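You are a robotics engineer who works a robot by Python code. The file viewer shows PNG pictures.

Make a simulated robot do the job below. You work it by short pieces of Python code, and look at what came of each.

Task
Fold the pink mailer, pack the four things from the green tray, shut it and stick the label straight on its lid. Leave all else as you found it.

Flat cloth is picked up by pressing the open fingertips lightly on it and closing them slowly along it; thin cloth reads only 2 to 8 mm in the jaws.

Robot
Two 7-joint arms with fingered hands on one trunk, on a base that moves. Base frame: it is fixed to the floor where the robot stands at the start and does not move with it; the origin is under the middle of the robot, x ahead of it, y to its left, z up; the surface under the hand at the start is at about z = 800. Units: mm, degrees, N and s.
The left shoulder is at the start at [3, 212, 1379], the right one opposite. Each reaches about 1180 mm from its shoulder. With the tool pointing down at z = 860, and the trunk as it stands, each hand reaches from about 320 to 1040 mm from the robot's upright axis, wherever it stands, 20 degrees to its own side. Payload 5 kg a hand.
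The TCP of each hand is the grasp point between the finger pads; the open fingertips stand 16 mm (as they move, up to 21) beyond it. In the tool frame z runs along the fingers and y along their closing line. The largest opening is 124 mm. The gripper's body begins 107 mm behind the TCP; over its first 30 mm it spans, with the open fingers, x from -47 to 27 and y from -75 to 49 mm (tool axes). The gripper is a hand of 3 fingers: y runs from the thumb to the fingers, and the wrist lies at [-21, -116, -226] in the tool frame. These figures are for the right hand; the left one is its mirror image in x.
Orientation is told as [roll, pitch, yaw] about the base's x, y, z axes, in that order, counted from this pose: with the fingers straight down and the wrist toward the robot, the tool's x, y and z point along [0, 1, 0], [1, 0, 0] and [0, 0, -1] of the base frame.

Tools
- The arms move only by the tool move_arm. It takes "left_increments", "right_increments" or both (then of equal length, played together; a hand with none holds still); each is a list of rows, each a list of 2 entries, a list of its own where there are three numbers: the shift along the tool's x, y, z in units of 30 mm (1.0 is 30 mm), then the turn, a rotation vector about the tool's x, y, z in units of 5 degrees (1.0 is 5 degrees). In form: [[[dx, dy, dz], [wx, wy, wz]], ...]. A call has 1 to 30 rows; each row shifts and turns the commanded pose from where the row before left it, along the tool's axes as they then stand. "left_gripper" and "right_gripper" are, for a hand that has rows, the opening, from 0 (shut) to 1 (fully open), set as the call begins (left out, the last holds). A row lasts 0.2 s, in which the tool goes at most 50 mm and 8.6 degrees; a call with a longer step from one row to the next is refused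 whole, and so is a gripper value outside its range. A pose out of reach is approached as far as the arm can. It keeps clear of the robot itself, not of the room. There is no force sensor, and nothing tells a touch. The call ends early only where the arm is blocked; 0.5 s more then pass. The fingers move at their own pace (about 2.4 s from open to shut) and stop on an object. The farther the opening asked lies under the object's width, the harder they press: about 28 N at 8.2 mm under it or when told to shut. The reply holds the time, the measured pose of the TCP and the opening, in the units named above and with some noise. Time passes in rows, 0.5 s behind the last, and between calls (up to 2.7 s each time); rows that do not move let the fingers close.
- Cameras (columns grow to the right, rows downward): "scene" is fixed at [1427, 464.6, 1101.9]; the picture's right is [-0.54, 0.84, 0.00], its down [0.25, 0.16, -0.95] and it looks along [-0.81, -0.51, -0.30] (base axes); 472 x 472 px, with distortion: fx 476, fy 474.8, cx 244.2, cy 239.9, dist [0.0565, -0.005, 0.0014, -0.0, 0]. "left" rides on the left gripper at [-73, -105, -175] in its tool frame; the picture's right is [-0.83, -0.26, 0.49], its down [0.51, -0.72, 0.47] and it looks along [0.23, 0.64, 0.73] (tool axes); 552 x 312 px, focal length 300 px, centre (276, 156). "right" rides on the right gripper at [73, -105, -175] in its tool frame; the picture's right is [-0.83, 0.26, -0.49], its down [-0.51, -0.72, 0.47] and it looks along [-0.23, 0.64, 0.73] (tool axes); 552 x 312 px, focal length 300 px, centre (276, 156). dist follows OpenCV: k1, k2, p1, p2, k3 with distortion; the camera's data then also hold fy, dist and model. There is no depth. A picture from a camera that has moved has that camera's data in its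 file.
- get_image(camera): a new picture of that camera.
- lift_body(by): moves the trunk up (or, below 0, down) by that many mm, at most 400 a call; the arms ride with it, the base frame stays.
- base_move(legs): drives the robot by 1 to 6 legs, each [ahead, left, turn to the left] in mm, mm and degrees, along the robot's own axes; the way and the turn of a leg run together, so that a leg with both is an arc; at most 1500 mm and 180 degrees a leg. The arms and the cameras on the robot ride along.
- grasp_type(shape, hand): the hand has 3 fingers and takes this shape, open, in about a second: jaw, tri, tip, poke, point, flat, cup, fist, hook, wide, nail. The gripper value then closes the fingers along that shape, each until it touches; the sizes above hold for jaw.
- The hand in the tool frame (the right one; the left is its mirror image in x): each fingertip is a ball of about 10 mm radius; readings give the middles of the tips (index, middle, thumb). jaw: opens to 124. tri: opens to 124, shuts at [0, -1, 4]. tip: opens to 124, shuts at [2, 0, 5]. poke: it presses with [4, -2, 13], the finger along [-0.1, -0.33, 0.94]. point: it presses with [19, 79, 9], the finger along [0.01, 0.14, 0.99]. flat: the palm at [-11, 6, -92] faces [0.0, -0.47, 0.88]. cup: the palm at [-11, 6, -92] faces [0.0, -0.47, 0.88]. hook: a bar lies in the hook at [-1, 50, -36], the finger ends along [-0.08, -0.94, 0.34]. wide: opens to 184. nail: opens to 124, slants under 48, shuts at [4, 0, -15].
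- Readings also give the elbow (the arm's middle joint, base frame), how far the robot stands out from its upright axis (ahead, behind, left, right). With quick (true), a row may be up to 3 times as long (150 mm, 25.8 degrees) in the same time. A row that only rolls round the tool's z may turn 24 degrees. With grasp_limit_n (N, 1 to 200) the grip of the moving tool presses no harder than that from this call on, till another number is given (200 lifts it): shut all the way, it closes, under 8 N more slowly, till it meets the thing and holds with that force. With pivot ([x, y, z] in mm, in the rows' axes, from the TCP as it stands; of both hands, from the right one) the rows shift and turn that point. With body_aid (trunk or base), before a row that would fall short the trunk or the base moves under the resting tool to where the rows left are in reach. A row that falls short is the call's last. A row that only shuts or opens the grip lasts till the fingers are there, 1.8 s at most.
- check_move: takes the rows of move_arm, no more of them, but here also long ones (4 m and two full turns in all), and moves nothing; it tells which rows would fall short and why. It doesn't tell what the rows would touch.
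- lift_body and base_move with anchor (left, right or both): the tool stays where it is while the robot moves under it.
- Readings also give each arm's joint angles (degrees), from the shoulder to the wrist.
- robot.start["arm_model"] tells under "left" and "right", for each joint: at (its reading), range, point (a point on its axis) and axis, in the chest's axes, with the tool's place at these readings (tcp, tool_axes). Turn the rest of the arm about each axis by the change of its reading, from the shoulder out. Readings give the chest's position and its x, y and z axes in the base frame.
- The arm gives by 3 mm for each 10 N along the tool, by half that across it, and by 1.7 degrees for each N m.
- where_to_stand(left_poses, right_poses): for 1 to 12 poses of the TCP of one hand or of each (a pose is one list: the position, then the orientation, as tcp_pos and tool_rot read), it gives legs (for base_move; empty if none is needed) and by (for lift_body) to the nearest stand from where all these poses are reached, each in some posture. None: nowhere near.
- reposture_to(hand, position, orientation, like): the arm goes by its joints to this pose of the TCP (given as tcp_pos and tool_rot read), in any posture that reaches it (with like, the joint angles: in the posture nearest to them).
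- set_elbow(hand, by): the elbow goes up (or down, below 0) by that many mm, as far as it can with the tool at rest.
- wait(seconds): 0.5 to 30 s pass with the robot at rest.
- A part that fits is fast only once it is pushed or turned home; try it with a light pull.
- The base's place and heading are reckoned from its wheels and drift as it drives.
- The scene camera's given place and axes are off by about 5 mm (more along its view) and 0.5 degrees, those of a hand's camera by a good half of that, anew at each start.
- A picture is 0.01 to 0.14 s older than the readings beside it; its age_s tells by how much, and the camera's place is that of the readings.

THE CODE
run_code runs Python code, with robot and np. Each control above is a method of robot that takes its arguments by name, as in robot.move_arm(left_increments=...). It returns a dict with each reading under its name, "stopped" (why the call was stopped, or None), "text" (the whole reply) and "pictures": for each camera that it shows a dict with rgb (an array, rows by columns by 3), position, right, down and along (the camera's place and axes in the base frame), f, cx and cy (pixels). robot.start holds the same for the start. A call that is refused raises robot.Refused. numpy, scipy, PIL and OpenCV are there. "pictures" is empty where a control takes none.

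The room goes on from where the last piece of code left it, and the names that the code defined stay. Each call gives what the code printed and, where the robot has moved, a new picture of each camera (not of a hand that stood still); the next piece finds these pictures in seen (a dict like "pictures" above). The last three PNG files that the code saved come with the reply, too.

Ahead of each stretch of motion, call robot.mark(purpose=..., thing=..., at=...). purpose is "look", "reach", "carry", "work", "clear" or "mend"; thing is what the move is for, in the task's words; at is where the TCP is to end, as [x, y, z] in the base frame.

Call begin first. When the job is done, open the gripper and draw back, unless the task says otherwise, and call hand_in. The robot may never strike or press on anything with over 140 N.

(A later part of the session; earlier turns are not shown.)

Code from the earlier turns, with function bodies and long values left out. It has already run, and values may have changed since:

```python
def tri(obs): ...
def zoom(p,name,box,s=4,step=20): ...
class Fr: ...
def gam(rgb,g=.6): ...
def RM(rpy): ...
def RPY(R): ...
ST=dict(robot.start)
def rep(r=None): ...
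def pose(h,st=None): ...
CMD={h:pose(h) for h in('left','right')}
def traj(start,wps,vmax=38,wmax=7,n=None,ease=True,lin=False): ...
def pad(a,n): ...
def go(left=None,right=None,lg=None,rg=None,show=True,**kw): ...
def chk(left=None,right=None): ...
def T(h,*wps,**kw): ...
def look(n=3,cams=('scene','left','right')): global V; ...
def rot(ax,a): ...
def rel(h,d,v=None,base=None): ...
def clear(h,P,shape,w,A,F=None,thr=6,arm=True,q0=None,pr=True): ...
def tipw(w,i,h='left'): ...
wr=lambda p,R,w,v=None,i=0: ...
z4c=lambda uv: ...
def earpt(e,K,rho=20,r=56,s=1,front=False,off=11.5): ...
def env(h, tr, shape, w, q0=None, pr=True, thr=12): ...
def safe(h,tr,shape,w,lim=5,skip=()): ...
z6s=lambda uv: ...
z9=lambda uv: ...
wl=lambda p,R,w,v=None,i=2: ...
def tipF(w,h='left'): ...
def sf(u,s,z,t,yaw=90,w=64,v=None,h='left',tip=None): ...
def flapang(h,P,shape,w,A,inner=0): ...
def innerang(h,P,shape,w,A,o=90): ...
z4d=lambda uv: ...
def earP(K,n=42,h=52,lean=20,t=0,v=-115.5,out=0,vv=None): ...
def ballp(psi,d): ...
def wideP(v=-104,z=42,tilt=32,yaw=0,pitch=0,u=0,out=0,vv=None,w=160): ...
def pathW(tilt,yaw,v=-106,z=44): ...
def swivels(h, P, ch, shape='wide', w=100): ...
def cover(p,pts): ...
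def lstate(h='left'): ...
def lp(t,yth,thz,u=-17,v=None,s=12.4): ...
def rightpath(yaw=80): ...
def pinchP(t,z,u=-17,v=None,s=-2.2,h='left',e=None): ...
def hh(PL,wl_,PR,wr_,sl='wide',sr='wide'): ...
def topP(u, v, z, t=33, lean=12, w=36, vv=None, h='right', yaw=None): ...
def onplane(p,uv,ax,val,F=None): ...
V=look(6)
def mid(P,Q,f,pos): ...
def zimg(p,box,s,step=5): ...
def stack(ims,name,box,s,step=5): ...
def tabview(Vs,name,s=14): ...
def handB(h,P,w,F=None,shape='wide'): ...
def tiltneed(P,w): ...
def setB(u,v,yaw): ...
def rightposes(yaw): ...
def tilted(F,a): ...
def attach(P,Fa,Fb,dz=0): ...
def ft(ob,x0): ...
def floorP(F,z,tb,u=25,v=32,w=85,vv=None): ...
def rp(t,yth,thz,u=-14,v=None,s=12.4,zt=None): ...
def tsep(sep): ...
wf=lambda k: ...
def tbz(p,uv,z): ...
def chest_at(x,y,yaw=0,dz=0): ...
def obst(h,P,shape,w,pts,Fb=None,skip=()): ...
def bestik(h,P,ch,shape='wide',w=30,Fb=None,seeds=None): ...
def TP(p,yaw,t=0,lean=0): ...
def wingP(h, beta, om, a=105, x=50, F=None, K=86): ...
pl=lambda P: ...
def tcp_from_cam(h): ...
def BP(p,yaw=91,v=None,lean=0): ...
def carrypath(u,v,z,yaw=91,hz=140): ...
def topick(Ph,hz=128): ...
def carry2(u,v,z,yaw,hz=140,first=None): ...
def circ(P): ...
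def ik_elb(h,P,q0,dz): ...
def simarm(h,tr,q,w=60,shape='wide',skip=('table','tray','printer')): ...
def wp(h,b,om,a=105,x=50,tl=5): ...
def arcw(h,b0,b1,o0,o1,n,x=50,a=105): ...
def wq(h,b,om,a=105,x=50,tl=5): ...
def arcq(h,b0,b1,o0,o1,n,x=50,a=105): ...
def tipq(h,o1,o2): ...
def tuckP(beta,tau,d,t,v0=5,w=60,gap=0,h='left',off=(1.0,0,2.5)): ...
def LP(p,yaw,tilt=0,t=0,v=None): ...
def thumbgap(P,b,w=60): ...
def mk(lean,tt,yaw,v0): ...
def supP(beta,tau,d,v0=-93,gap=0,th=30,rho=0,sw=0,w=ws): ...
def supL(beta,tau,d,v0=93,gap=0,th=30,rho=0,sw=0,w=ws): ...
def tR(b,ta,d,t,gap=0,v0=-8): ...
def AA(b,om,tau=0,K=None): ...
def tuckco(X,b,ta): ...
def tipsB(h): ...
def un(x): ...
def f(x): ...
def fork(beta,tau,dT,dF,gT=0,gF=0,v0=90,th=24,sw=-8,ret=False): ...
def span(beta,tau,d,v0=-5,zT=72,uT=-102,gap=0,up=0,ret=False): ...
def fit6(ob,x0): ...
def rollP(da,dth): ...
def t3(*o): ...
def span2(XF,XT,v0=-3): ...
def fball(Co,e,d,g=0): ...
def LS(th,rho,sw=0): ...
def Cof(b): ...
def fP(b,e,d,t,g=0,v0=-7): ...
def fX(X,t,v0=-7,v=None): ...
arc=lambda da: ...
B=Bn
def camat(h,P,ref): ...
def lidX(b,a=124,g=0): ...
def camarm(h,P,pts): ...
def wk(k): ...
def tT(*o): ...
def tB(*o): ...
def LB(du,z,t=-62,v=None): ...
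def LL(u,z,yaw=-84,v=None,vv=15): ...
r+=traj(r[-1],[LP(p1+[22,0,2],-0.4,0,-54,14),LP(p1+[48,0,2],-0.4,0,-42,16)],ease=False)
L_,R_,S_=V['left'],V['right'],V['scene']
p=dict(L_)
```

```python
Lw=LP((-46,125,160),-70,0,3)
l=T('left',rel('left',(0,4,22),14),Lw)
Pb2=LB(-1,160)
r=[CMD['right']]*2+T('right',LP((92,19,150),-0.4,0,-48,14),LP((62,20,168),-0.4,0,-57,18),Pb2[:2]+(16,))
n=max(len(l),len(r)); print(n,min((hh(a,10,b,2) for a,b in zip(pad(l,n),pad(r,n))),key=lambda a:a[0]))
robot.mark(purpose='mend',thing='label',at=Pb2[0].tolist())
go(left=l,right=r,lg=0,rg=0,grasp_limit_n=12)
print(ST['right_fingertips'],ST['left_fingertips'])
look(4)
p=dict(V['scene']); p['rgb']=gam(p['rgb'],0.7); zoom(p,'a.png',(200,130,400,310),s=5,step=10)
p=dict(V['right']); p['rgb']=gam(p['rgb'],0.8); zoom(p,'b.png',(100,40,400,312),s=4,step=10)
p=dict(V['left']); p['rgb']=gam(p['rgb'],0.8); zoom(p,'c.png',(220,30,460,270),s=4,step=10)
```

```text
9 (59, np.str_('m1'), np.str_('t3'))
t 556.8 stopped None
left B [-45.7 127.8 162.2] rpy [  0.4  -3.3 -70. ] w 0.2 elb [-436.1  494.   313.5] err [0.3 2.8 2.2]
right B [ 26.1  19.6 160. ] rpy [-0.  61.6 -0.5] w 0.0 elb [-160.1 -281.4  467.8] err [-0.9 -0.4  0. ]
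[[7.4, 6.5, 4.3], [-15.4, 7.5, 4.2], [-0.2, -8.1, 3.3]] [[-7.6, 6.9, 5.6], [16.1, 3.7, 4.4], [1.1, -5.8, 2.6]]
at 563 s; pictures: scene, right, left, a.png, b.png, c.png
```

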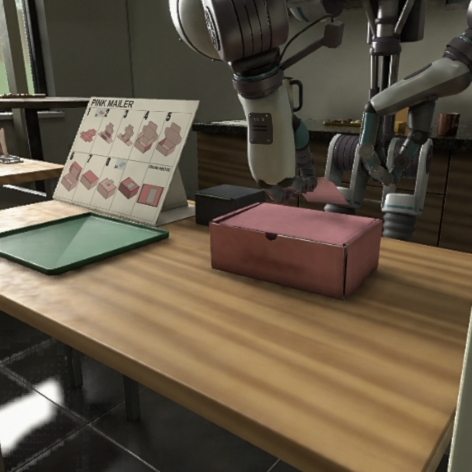

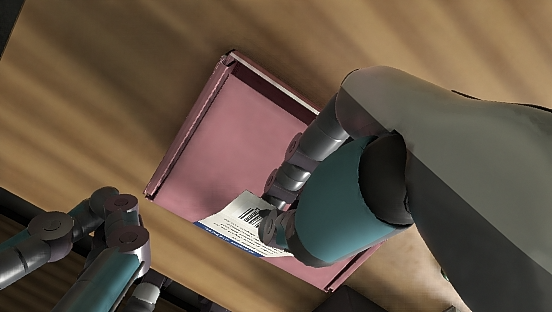

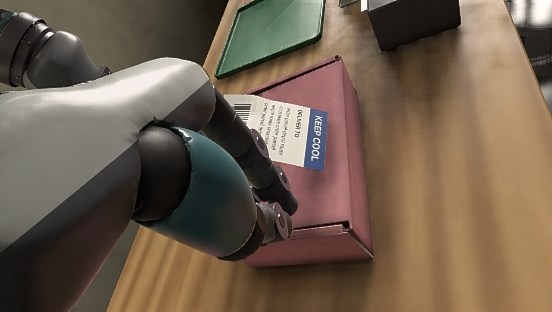

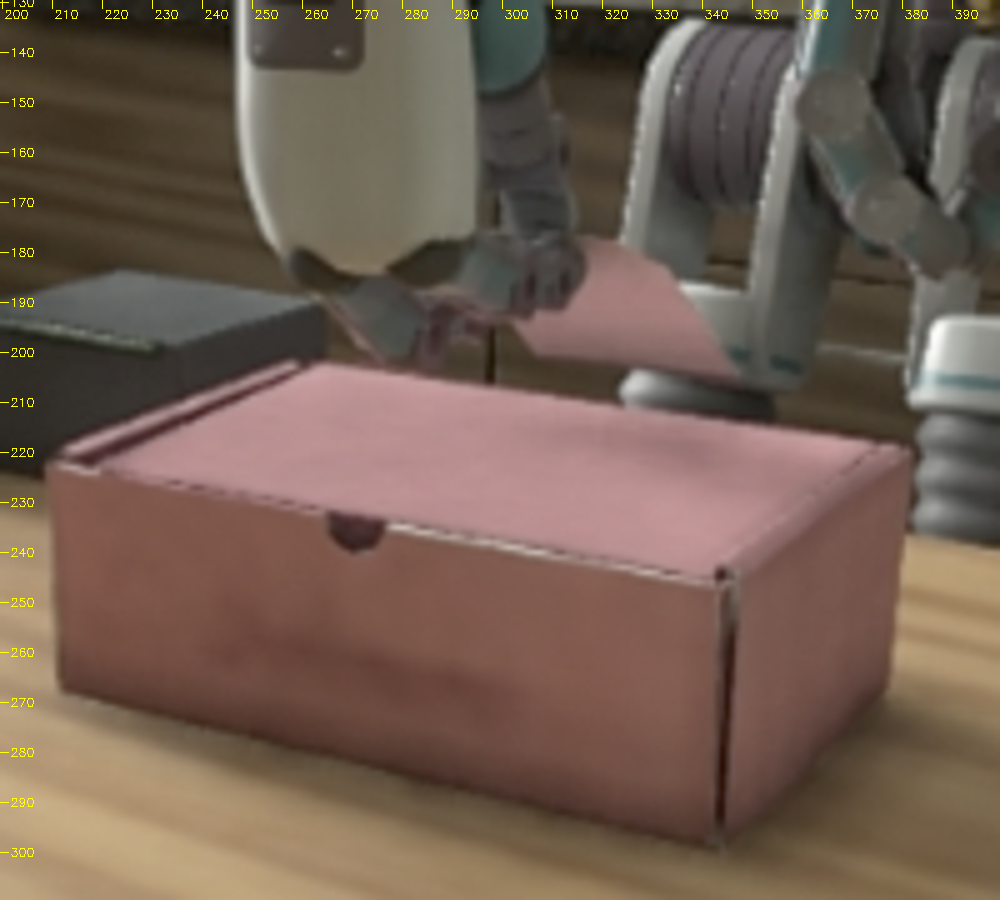

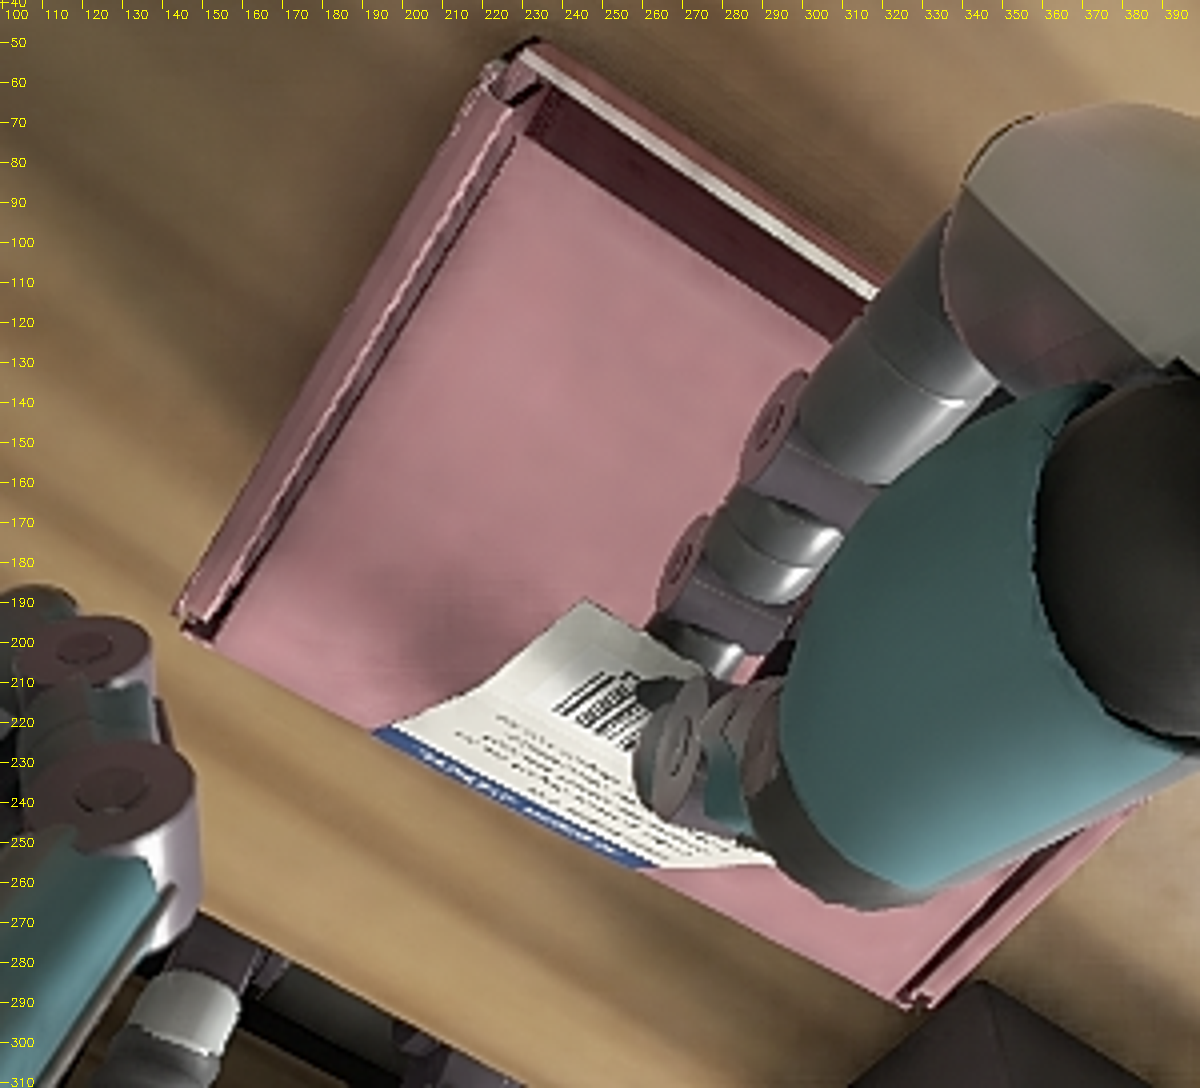

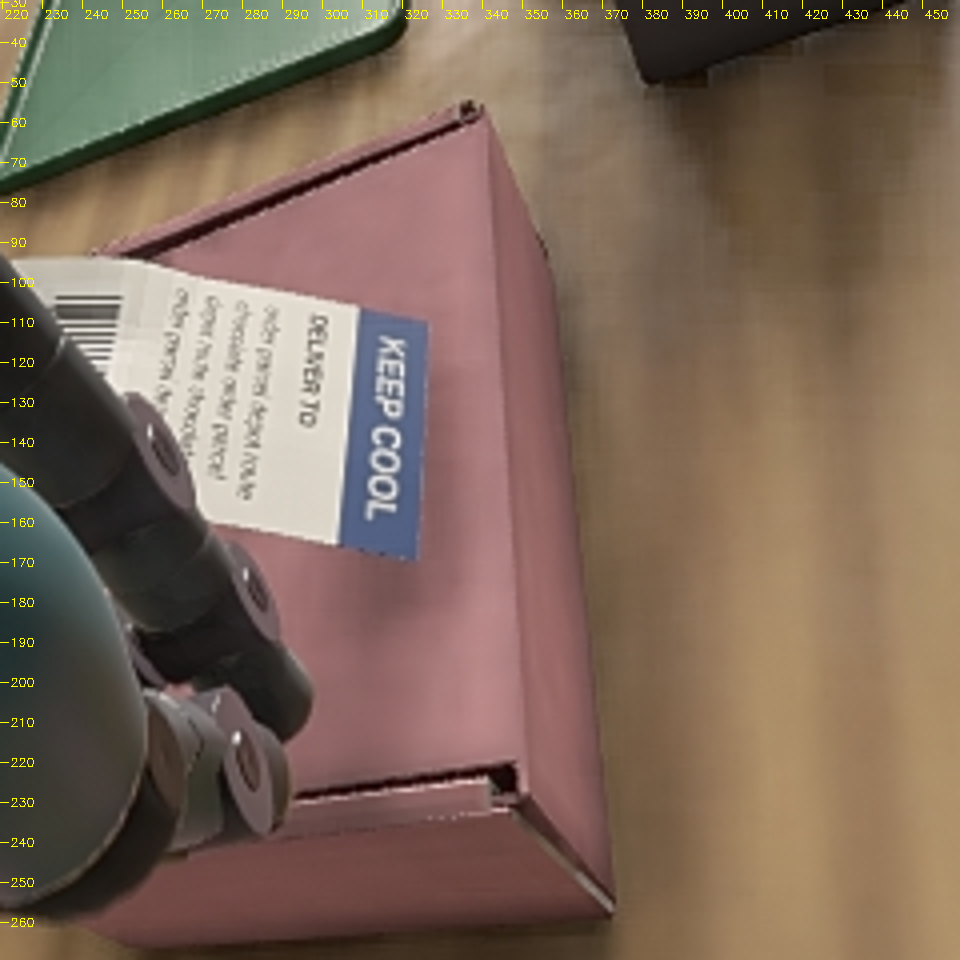

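```python
L_,R_,S_=V['left'],V['right'],V['scene']
print('label'); RL=tB((L_,(324,169.7)),(S_,(348.7,205)),(R_,(192,222.7))); RR=tB((L_,(326.3,109.7)),(S_,(306.5,200.5)),(R_,(263,256.5)))
print('rear edge angle',np.degrees(np.arctan2(-(RL-RR)[0],(RL-RR)[1])),'roll',np.degrees(np.arcsin((RL-RR)[2]/76)))
KL=tB((R_,(215.5,212.5)),(S_,(333.5,182.5))); print('front-left',[np.round(onplane(R_,(245.5,189.5),2,z,B),1) for z in(164,167,170)])
print('lid'); a=tB((L_,(348.3,219.7)),(R_,(153,201)),(S_,(373.5,217.7))); b=tB((L_,(338.5,59.7)),(R_,(325,291.5))); c=tB((R_,(230,73)),(S_,(341.5,244.3)))
for uv in((348.3,219.7),(338.5,59.7),(295,227.5),(262,93)): print(uv,onplane(L_,uv,2,82.5,B))
for uv,z in(((153,201),83),((230,73),80),((307,125),80),((325,291.5),83)): print(uv,onplane(R_,uv,2,z,B))
look(2,('right',)); zoom(V['right'],'a.png',(180,170,310,270),s=8,step=10)
```

```text
label
[-57.9  64.1 104.7] [2.6 1.7 1.4]
[-60.4 -14.3 101.3] [1.2 1.7 3. ]
rear edge angle -1.7537063453636523 roll 2.5555317285231007
[ -1.1  59.1 151.1] [0.5 0.2]
front-left [array([ 35.3,  53.2, 164. ]), array([ 37. ,  53.8, 167. ]), array([ 38.7,  54.5, 170. ])]
lid
[-70.7 105.6  84.7] [0.6 0.7 0.6]
[ -74.2 -109.    86.2] [0.7 0.8]
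[ 76.6 104.3  79.1] [2.5 1.5]
(348.3, 219.7) [-69.9 104.1  82.5]
(338.5, 59.7) [ -73.  -112.5   82.5]
(295, 227.5) [-16.4 103.8  82.5]
(262, 93) [  44.5 -108.4   82.5]
(153, 201) [-71.7 105.1  83. ]
(230, 73) [ 77.6 102.4  80. ]
(307, 125) [75.7 22.3 80. ]
(325, 291.5) [ -77.5 -112.6   83. ]
at 566 s; pictures: a.png
```

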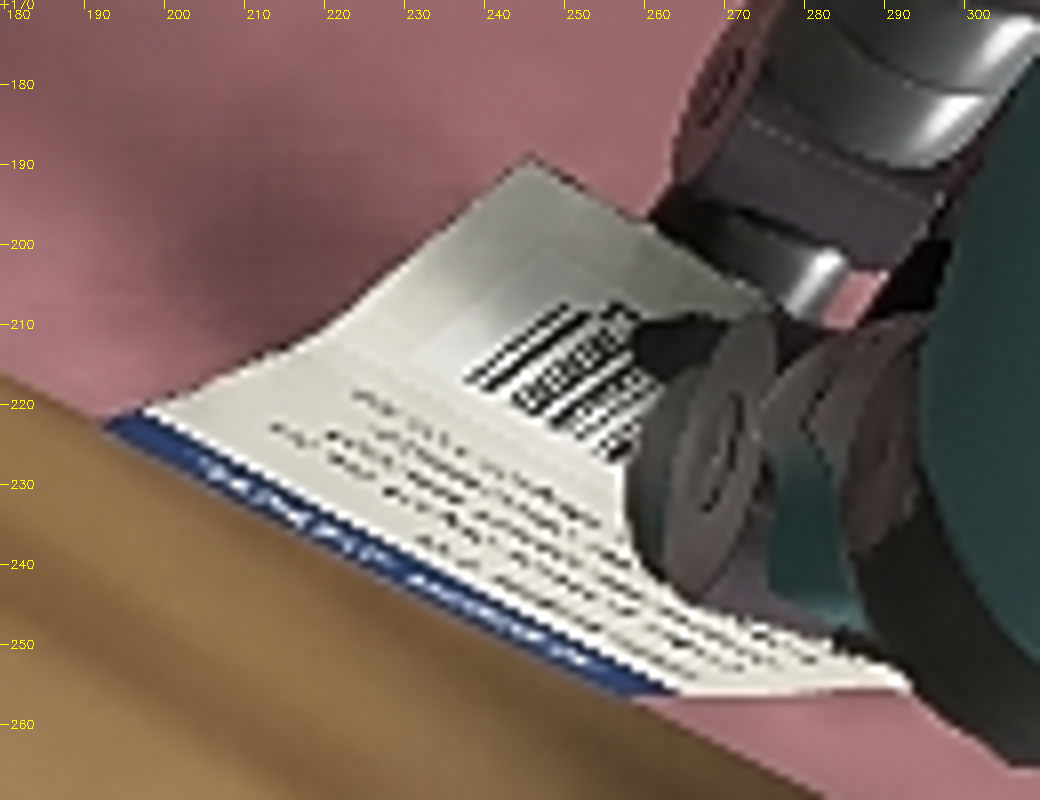

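```python
Ld=Fr(B.w([1.7,-4.2,0]),B.yaw-1.0)
rc=B.w((RL+RR)/2+[0,0.5,0]); p,R=CMD['right']
Q=Ld.R@rot((0,0,1),2.4)@rot((1,0,0),-3.6)@Ld.R.T
tgt=Ld.w([-57.5,19,82.7])
Pt0=(tgt+Q@(p-rc),Q@R); pt=Ld.l(Pt0[0]); print('touch',pt,RPY(Ld.R.T@Pt0[1]))
def LQ(u,z,dt,v=None): return (Ld.w([u,pt[1],z]),Ld.R@rot((0,1,0),-dt)@Ld.R.T@Pt0[1],v)
print(RPY(Ld.R.T@LQ(0,0,12)[1]))
r=T('right',LQ(pt[0],pt[2]+8,0,9),LQ(pt[0],pt[2],0,5),LQ(-57.5+89.3,131,4,4),LQ(-57.5+90,121.5,12,4))
print(len(r)); chk(right=r)
robot.mark(purpose='carry',thing='label',at=r[-1][0].tolist())
go(right=r)
look(2)
p=dict(V['scene']); p['rgb']=gam(p['rgb'],0.7); zoom(p,'a.png',(240,160,400,260),s=6,step=10)
p=dict(V['right']); p['rgb']=gam(p['rgb'],0.8); zoom(p,'b.png',(100,100,400,312),s=4,step=10)
p=dict(V['left']); p['rgb']=gam(p['rgb'],0.8); zoom(p,'c.png',(220,50,380,250),s=5,step=10)
```

```text
touch [ 28.7  22.3 139.9] [-7.6 61.8 -3.7]
[-6.4 49.8 -2.7]
9
every row is in reach
right fingertips at the last pose, as now bent (base frame): [[770.0, 159.0, 915.0], [773.0, 135.0, 915.0], [762.0, 152.0, 929.0]]
t 570.1 stopped None
left B [-45.5 128.  162.9] rpy [  0.3  -3.3 -70. ] w 0.2 elb [-437.5  492.2  314.1] err [0.5 3.  2.9]
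right B [ 35.2  17.9 122.3] rpy [-6.4 49.5 -3.7] w 0.0 elb [-161.4 -295.1  474.4] err [0.6 0.4 0.8]
at 573 s; pictures: scene, right, a.png, b.png, c.png
```

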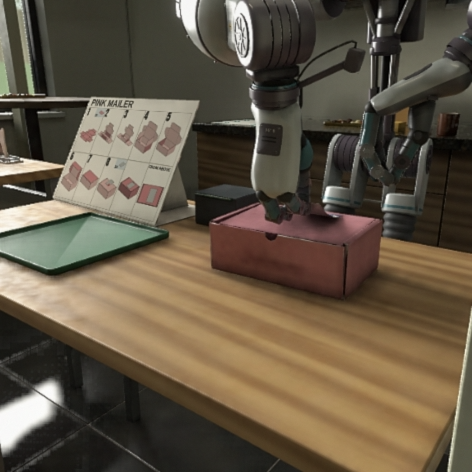

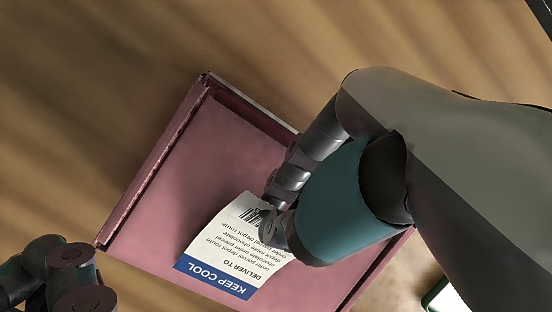

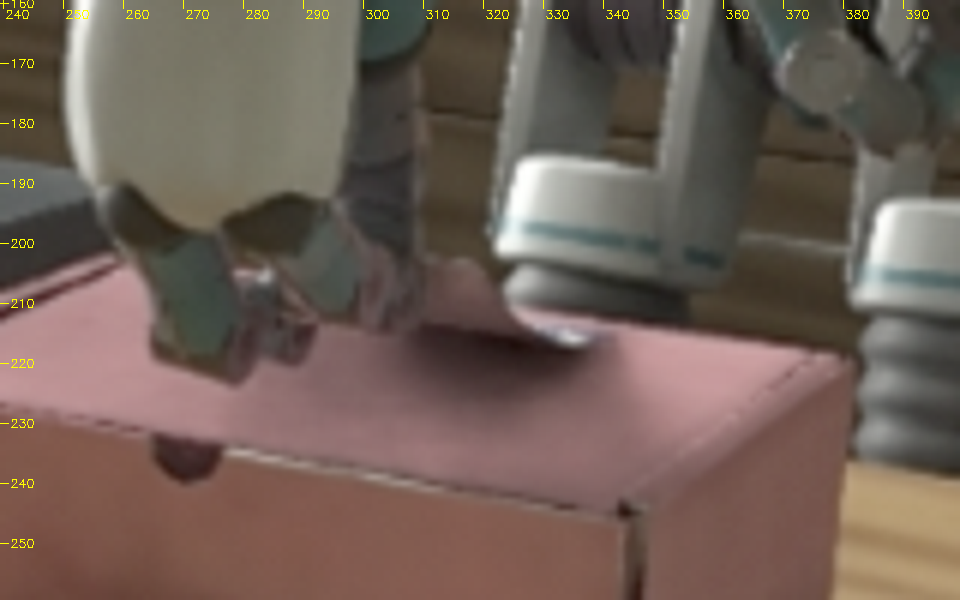

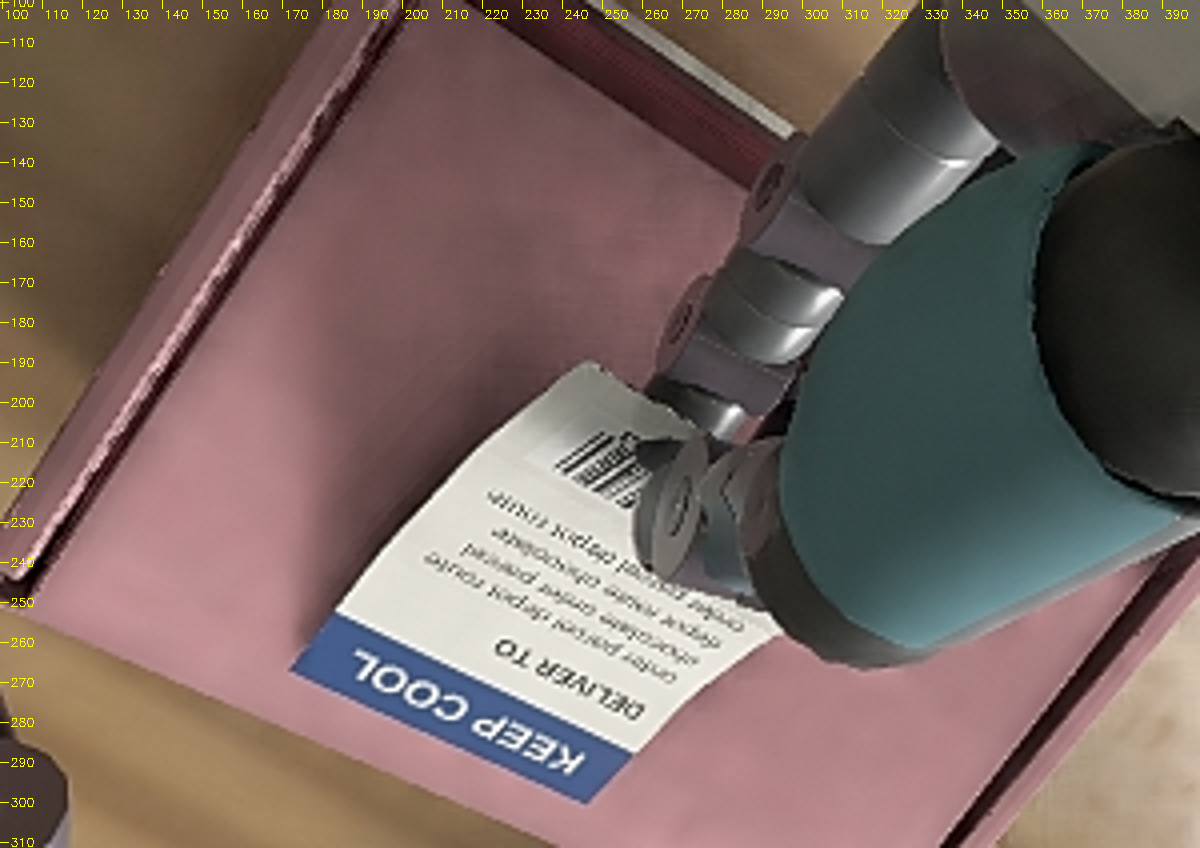

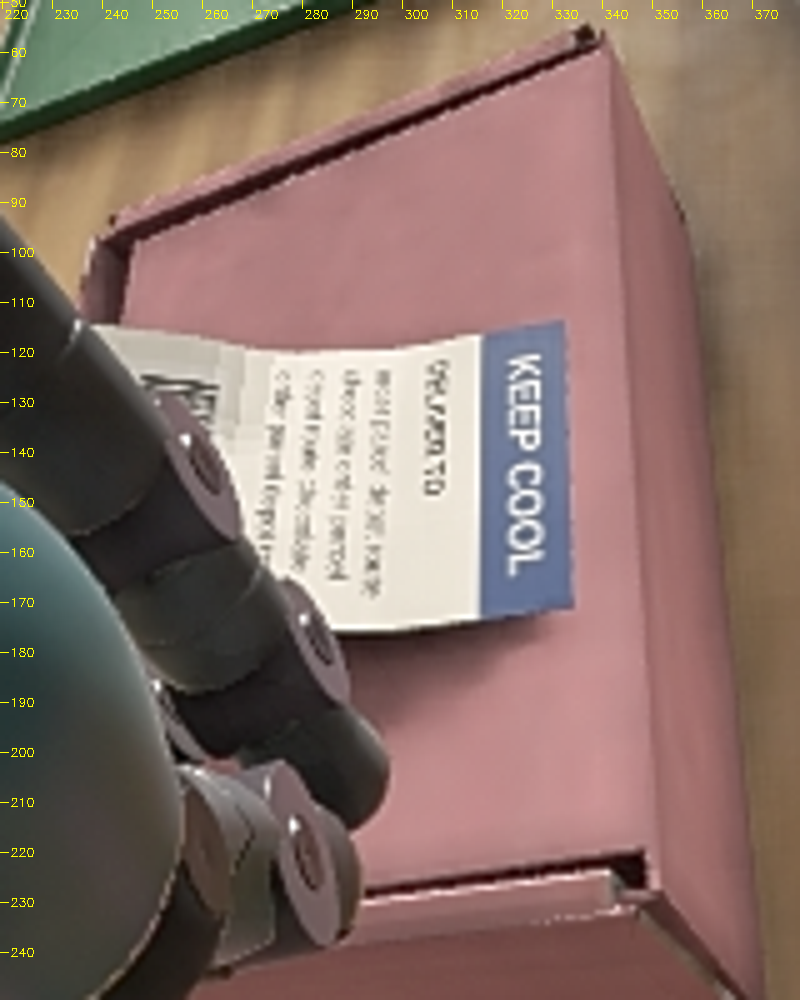

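```python
L_,R_,S_=V['left'],V['right'],V['scene']
def tL(*o):
    X,e=tri(list(o)); print(np.round(Ld.l(X),1),np.round(e,1)); return Ld.l(X)
RL=tL((L_,(334.3,171)),(R_,(171.7,267.3))); RR=tL((L_,(332.3,113.7)),(R_,(246.5,300.5))); BL=tL((L_,(315.3,173.3)),(R_,(183.3,252.3))); BR=tL((L_,(315.7,116.5)),(R_,(258.3,287.7)))
for cam,a,b in((L_,(334.3,171),(332.3,113.7)),(R_,(171.7,267.3),(246.5,300.5)),(L_,(348.3,219.7),(340,59)),(R_,(105.5,252.5),(240,311.5))):
    X,Y=onplane(cam,a,2,83.5,Ld),onplane(cam,b,2,83.5,Ld); print(X,Y,'angle',round(float(np.degrees(np.arctan2(-(X-Y)[0],(X-Y)[1]))),1))
print('front-left',[np.round(onplane(R_,(246.5,189.7),2,z,Ld),1) for z in(127,130,133)], 'front-right',[np.round(onplane(L_,(238,114.7),2,z,Ld),1) for z in(127,130,133)])
```

```text
[-62.5  56.1  84.1] [0.5 0.6]
[-62.5 -19.1  84.1] [0.6 0.7]
[-43.5  56.2  87.5] [0.5 0.6]
[-43.8 -18.9  87.8] [0.7 1. ]
[-62.4  55.2  83.5] [-62.3 -20.5  83.5] angle 0.0
[-62.6  56.5  83.5] [-62.5 -18.7  83.5] angle 0.1
[-73.8 107.9  83.5] [ -75.2 -107.8   83.5] angle -0.4
[-74.3 107.4  83.5] [-75.4 -20.2  83.5] angle -0.5
front-left [array([ 41.3,  55.5, 127. ]), array([ 42.2,  56.4, 130. ]), array([ 43.1,  57.3, 133. ])] front-right [array([ 40.1, -24.2, 127. ]), array([ 37.2, -20.6, 130. ]), array([ 34.2, -17.1, 133. ])]
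at 573 s; pictures: none, as the robot has not moved
```

```python
def LD(u,z,yaw=-86,v=None,vv=18.5): return (Ld.w(np.array([u-1.5,vv-2,z])),Ld.R@RM([0,0,yaw]),v)
r=T('right',LQ(-57.5+93.5,121.5,12,2))
l=T('left',LD(-44,135,-82,26,45),LD(-42,112,v=14),LD(-42,100,v=6),LD(-42,92.8,v=3))
print(min((hh(P,0,r[-1],0) for P in l),key=lambda a:a[0]))
robot.mark(purpose='work',thing='label',at=l[-1][0].tolist())
go(left=l+[l[-1]]*2,right=r)
print([Ld.l(B.w(X)) for X in tipsB('left')],ST['left_fingertips'])
look(2)
p=dict(V['scene']); p['rgb']=gam(p['rgb'],0.7); zoom(p,'a.png',(200,160,400,310),s=5,step=10)
p=dict(V['right']); p['rgb']=gam(p['rgb'],0.8); zoom(p,'b.png',(100,100,400,312),s=4,step=10)
p=dict(V['left']); p['rgb']=gam(p['rgb'],0.8); zoom(p,'c.png',(150,100,400,312),s=4,step=10)
```

```text
(32, np.str_('m2'), np.str_('t3'))
t 577.4 stopped None
left B [-38.1  14.1  97.3] rpy [  0.3  -0.4 -86.8] w 0.2 elb [-369.9  409.8  268.2] err [3.4 1.1 4.5]
right B [ 38.4  18.2 120.5] rpy [-6.4 49.6 -3.8] w 0.0 elb [-159.4 -287.8  474.4] err [ 0.3  0.8 -1. ]
[array([-47.8,  10.7,  92.4]), array([-23.8,  15.1,  93. ]), array([-38.2,  23.5,  93.8])] [[-8.2, 6.3, 4.9], [16.1, 3.7, 4.4], [2.3, -5.7, 3.5]]
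at 577 s; pictures: scene, left, a.png, b.png, c.png
```

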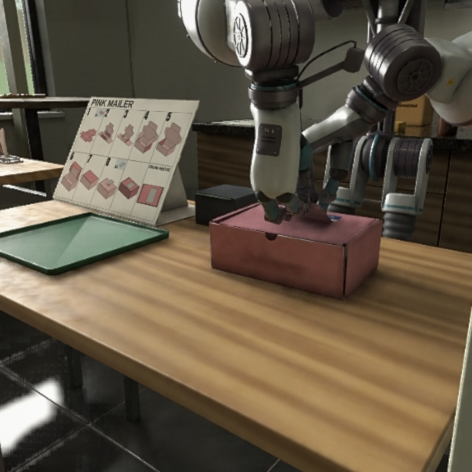

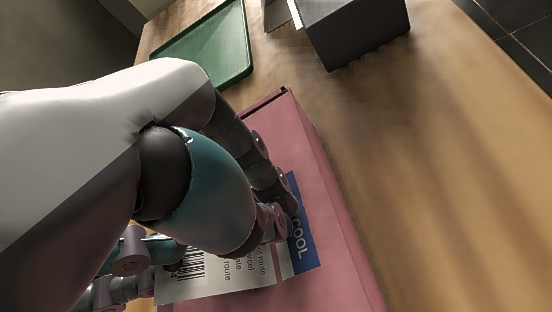

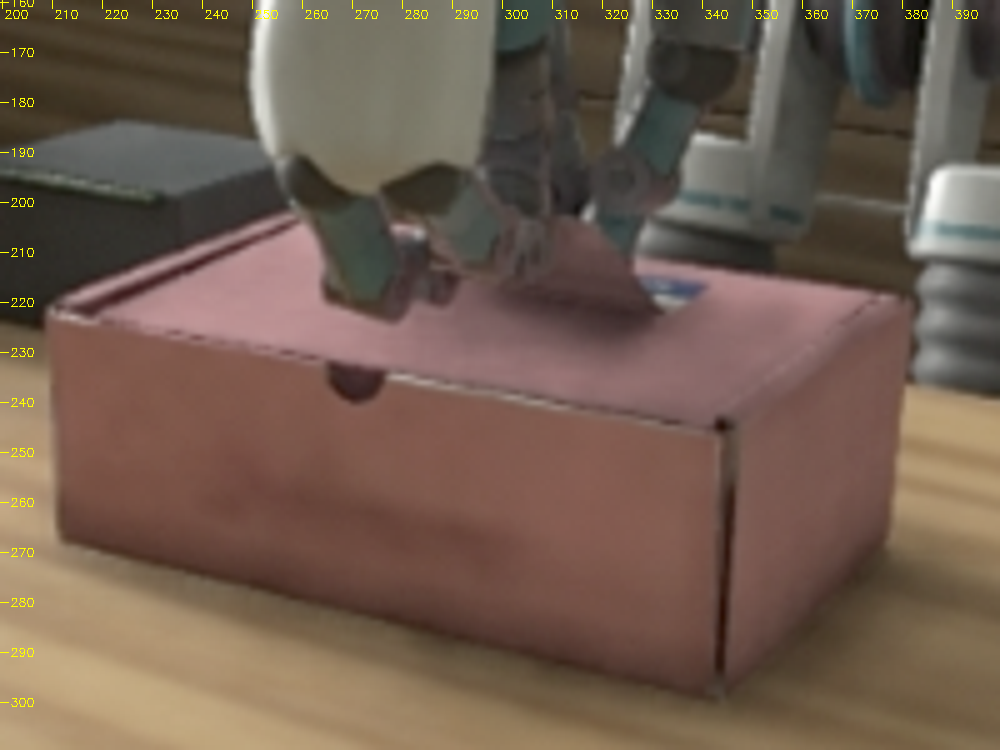

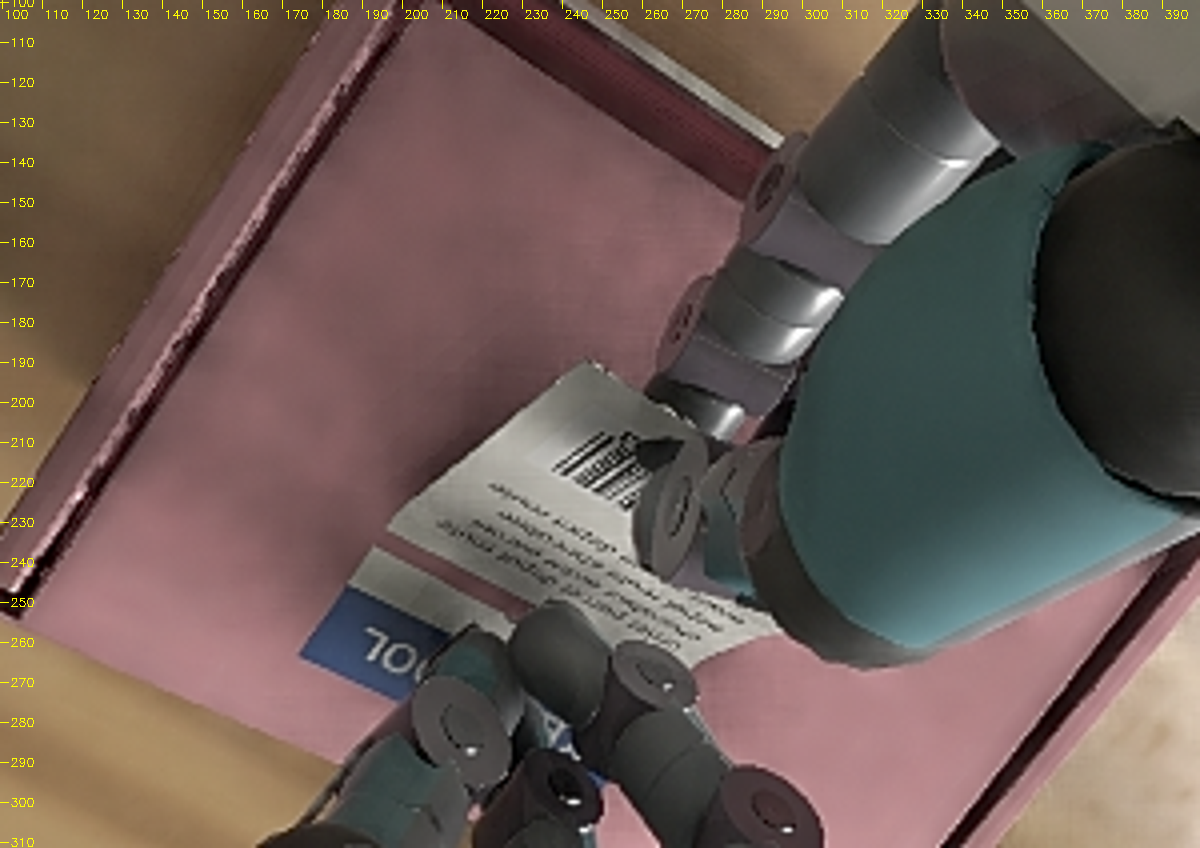

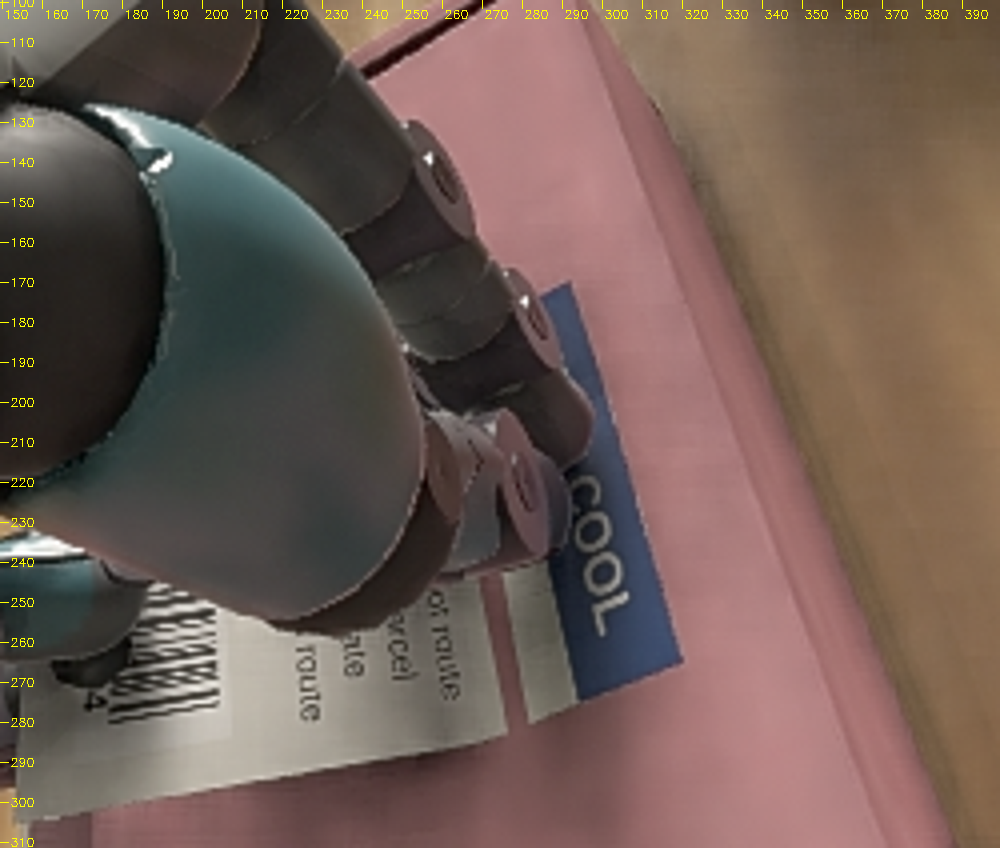

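```python
robot.mark(purpose='clear',thing='label',at=CMD['right'][0].tolist())
go(right=[CMD['right'],rel('right',(0,0,1))[:2],rel('right',(0,0,1.5))[:2]],rg=28/184)
print(ST['right_fingertips'])
look(2)
p=dict(V['scene']); p['rgb']=gam(p['rgb'],0.7); zoom(p,'a.png',(240,160,400,260),s=6,step=10)
p=dict(V['right']); p['rgb']=gam(p['rgb'],0.8); zoom(p,'b.png',(140,130,360,312),s=5,step=10)
p=dict(V['left']); p['rgb']=gam(p['rgb'],0.8); zoom(p,'c.png',(80,190,340,312),s=4,step=10)
```

```text
t 580.3 stopped None
left B [-37.6  13.8  97. ] rpy [  0.4  -0.4 -86.8] w 0.2 elb [-368.8  405.   268.5] err [3.9 0.8 4.2]
right B [ 37.6  17.  122.7] rpy [-6.4 49.6 -3.7] w 29.1 elb [-156.4 -293.6  473.7] err [-0.5 -0.5 -0.3]
[[8.5, 24.1, 5.4], [-15.3, 24.1, 4.4], [-1.4, -25.4, 2.7]]
at 580 s; pictures: scene, right, a.png, b.png, c.png
```

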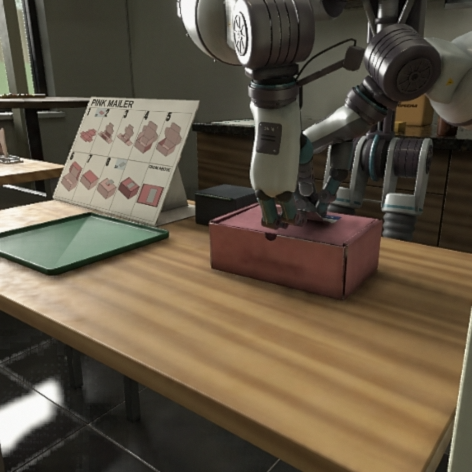

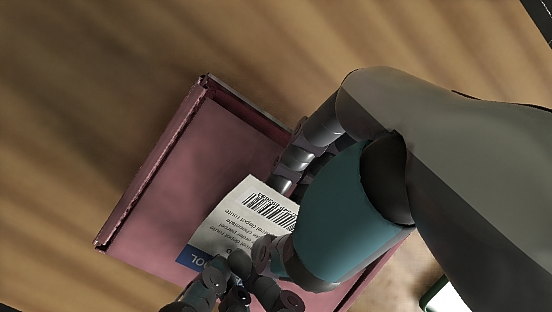

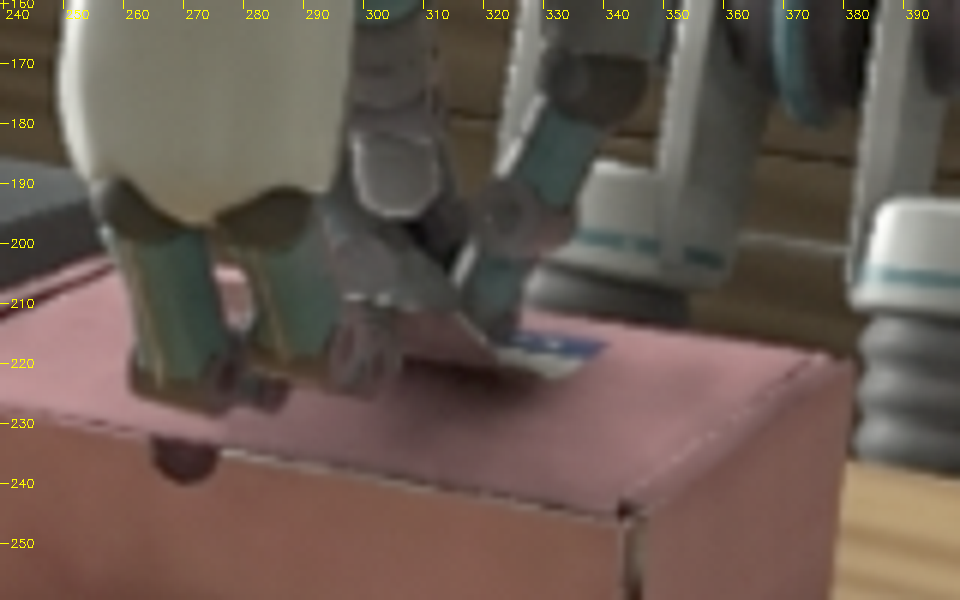

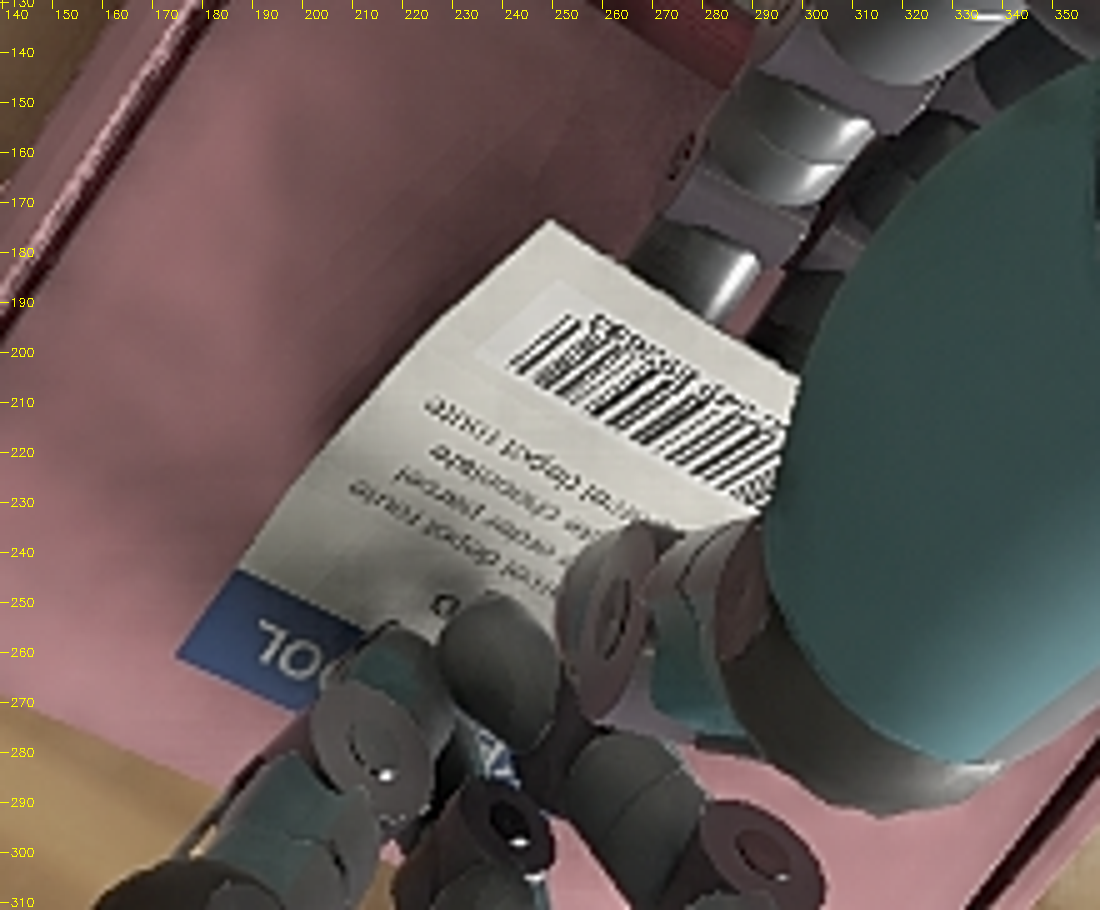

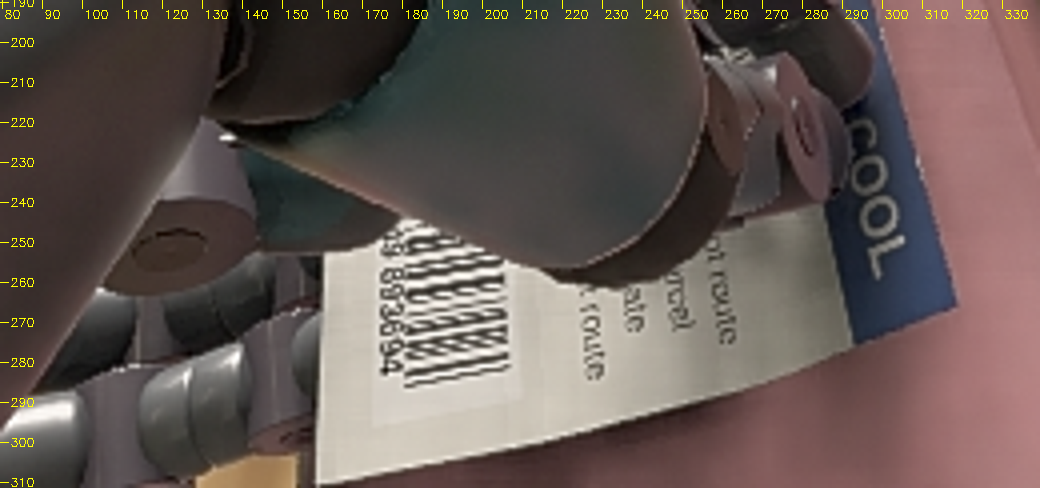

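```python
import inspect
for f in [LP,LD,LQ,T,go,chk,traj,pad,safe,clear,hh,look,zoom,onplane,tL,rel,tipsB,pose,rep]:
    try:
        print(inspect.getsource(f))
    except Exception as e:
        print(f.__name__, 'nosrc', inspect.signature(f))
V=look('a',['scene','left','right'])
rep()
```

```text
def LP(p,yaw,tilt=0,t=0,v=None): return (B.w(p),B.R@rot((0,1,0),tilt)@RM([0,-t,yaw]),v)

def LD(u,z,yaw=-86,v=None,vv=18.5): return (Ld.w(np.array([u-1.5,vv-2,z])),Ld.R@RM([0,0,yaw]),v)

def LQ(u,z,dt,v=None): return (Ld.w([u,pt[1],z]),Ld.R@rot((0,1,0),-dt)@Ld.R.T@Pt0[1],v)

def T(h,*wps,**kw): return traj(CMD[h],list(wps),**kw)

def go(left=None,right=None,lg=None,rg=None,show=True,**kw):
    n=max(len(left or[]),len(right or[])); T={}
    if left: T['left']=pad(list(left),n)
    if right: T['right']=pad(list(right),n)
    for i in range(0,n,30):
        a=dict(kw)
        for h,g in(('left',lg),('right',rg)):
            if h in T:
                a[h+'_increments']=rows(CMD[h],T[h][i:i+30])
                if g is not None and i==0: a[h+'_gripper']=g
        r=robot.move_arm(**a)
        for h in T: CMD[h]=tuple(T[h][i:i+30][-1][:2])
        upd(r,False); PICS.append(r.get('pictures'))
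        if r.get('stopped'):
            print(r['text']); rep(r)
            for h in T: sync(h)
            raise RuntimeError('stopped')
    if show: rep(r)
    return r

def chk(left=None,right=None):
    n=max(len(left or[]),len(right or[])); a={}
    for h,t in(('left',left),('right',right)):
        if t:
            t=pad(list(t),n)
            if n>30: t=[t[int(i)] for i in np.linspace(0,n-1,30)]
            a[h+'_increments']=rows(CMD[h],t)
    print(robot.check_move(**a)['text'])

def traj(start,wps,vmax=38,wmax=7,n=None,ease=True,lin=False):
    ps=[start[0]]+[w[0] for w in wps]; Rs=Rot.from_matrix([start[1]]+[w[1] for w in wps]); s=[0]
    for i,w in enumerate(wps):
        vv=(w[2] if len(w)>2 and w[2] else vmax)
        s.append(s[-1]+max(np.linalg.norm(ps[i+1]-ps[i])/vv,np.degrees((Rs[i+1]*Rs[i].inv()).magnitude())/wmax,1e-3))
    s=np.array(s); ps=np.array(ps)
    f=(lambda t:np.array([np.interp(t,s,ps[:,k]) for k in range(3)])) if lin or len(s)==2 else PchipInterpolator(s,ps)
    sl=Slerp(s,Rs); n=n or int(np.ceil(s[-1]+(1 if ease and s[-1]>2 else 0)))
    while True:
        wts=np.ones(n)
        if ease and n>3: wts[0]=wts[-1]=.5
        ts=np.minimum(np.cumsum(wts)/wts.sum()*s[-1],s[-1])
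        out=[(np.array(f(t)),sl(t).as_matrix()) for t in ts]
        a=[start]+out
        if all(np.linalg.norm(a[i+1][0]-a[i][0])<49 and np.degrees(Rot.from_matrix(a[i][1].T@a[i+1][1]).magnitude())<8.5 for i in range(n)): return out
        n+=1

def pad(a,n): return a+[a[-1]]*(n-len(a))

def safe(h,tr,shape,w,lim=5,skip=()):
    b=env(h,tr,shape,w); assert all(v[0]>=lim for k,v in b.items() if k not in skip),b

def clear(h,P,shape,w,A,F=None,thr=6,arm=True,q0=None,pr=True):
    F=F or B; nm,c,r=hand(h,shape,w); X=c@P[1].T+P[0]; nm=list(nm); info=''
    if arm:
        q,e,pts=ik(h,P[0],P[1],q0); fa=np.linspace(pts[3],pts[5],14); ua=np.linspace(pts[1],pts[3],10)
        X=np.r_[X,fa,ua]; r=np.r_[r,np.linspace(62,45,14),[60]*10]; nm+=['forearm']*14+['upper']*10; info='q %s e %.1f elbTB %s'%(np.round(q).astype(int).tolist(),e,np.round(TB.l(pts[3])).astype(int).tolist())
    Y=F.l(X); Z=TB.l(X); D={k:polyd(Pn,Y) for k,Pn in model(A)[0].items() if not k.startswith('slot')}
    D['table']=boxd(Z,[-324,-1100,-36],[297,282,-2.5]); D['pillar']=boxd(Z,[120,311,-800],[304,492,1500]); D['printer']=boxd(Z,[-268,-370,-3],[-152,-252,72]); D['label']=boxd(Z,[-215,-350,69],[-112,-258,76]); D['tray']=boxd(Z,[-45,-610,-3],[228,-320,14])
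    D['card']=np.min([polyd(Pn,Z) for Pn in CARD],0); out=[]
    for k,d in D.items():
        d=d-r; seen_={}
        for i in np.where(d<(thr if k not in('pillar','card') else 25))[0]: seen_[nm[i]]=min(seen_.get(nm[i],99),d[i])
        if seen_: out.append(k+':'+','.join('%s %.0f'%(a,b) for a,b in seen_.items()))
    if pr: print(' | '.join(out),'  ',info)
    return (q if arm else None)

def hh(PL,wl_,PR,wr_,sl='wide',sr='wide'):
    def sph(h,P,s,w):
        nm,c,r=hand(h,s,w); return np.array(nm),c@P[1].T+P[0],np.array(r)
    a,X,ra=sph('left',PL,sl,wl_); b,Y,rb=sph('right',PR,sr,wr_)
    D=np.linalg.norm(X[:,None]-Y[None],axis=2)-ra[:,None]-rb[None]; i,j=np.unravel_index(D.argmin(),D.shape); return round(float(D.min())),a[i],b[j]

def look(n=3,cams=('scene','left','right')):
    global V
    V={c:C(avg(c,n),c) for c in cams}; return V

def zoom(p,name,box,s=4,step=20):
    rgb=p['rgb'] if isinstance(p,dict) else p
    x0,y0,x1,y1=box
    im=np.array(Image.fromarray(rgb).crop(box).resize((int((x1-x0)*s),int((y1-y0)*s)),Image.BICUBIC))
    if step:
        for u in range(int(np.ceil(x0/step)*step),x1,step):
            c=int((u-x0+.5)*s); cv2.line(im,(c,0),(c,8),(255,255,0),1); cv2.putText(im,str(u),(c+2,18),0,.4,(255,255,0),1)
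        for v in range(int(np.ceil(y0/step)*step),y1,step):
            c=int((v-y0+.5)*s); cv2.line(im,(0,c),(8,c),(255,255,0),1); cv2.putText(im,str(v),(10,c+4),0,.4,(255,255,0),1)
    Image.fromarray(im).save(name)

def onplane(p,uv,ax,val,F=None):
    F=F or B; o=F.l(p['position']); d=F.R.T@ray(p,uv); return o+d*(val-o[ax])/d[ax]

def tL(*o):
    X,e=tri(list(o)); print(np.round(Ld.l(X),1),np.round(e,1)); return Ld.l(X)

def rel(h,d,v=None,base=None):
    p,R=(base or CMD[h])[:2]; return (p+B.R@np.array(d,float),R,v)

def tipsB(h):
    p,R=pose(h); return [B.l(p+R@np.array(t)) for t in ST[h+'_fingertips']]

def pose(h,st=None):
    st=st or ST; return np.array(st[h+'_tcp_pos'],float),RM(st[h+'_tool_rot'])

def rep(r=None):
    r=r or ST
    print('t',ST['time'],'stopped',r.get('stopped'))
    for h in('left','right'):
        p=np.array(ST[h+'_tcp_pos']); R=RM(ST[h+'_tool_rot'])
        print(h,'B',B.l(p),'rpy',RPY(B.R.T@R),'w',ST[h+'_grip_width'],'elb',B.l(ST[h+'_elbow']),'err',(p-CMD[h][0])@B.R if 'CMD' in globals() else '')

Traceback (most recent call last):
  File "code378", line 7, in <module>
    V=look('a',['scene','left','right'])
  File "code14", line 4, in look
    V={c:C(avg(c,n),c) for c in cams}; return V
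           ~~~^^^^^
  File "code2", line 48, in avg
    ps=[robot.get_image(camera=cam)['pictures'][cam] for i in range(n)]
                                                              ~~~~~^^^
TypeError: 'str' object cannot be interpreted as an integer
at 580 s; pictures: none, as the robot has not moved
```

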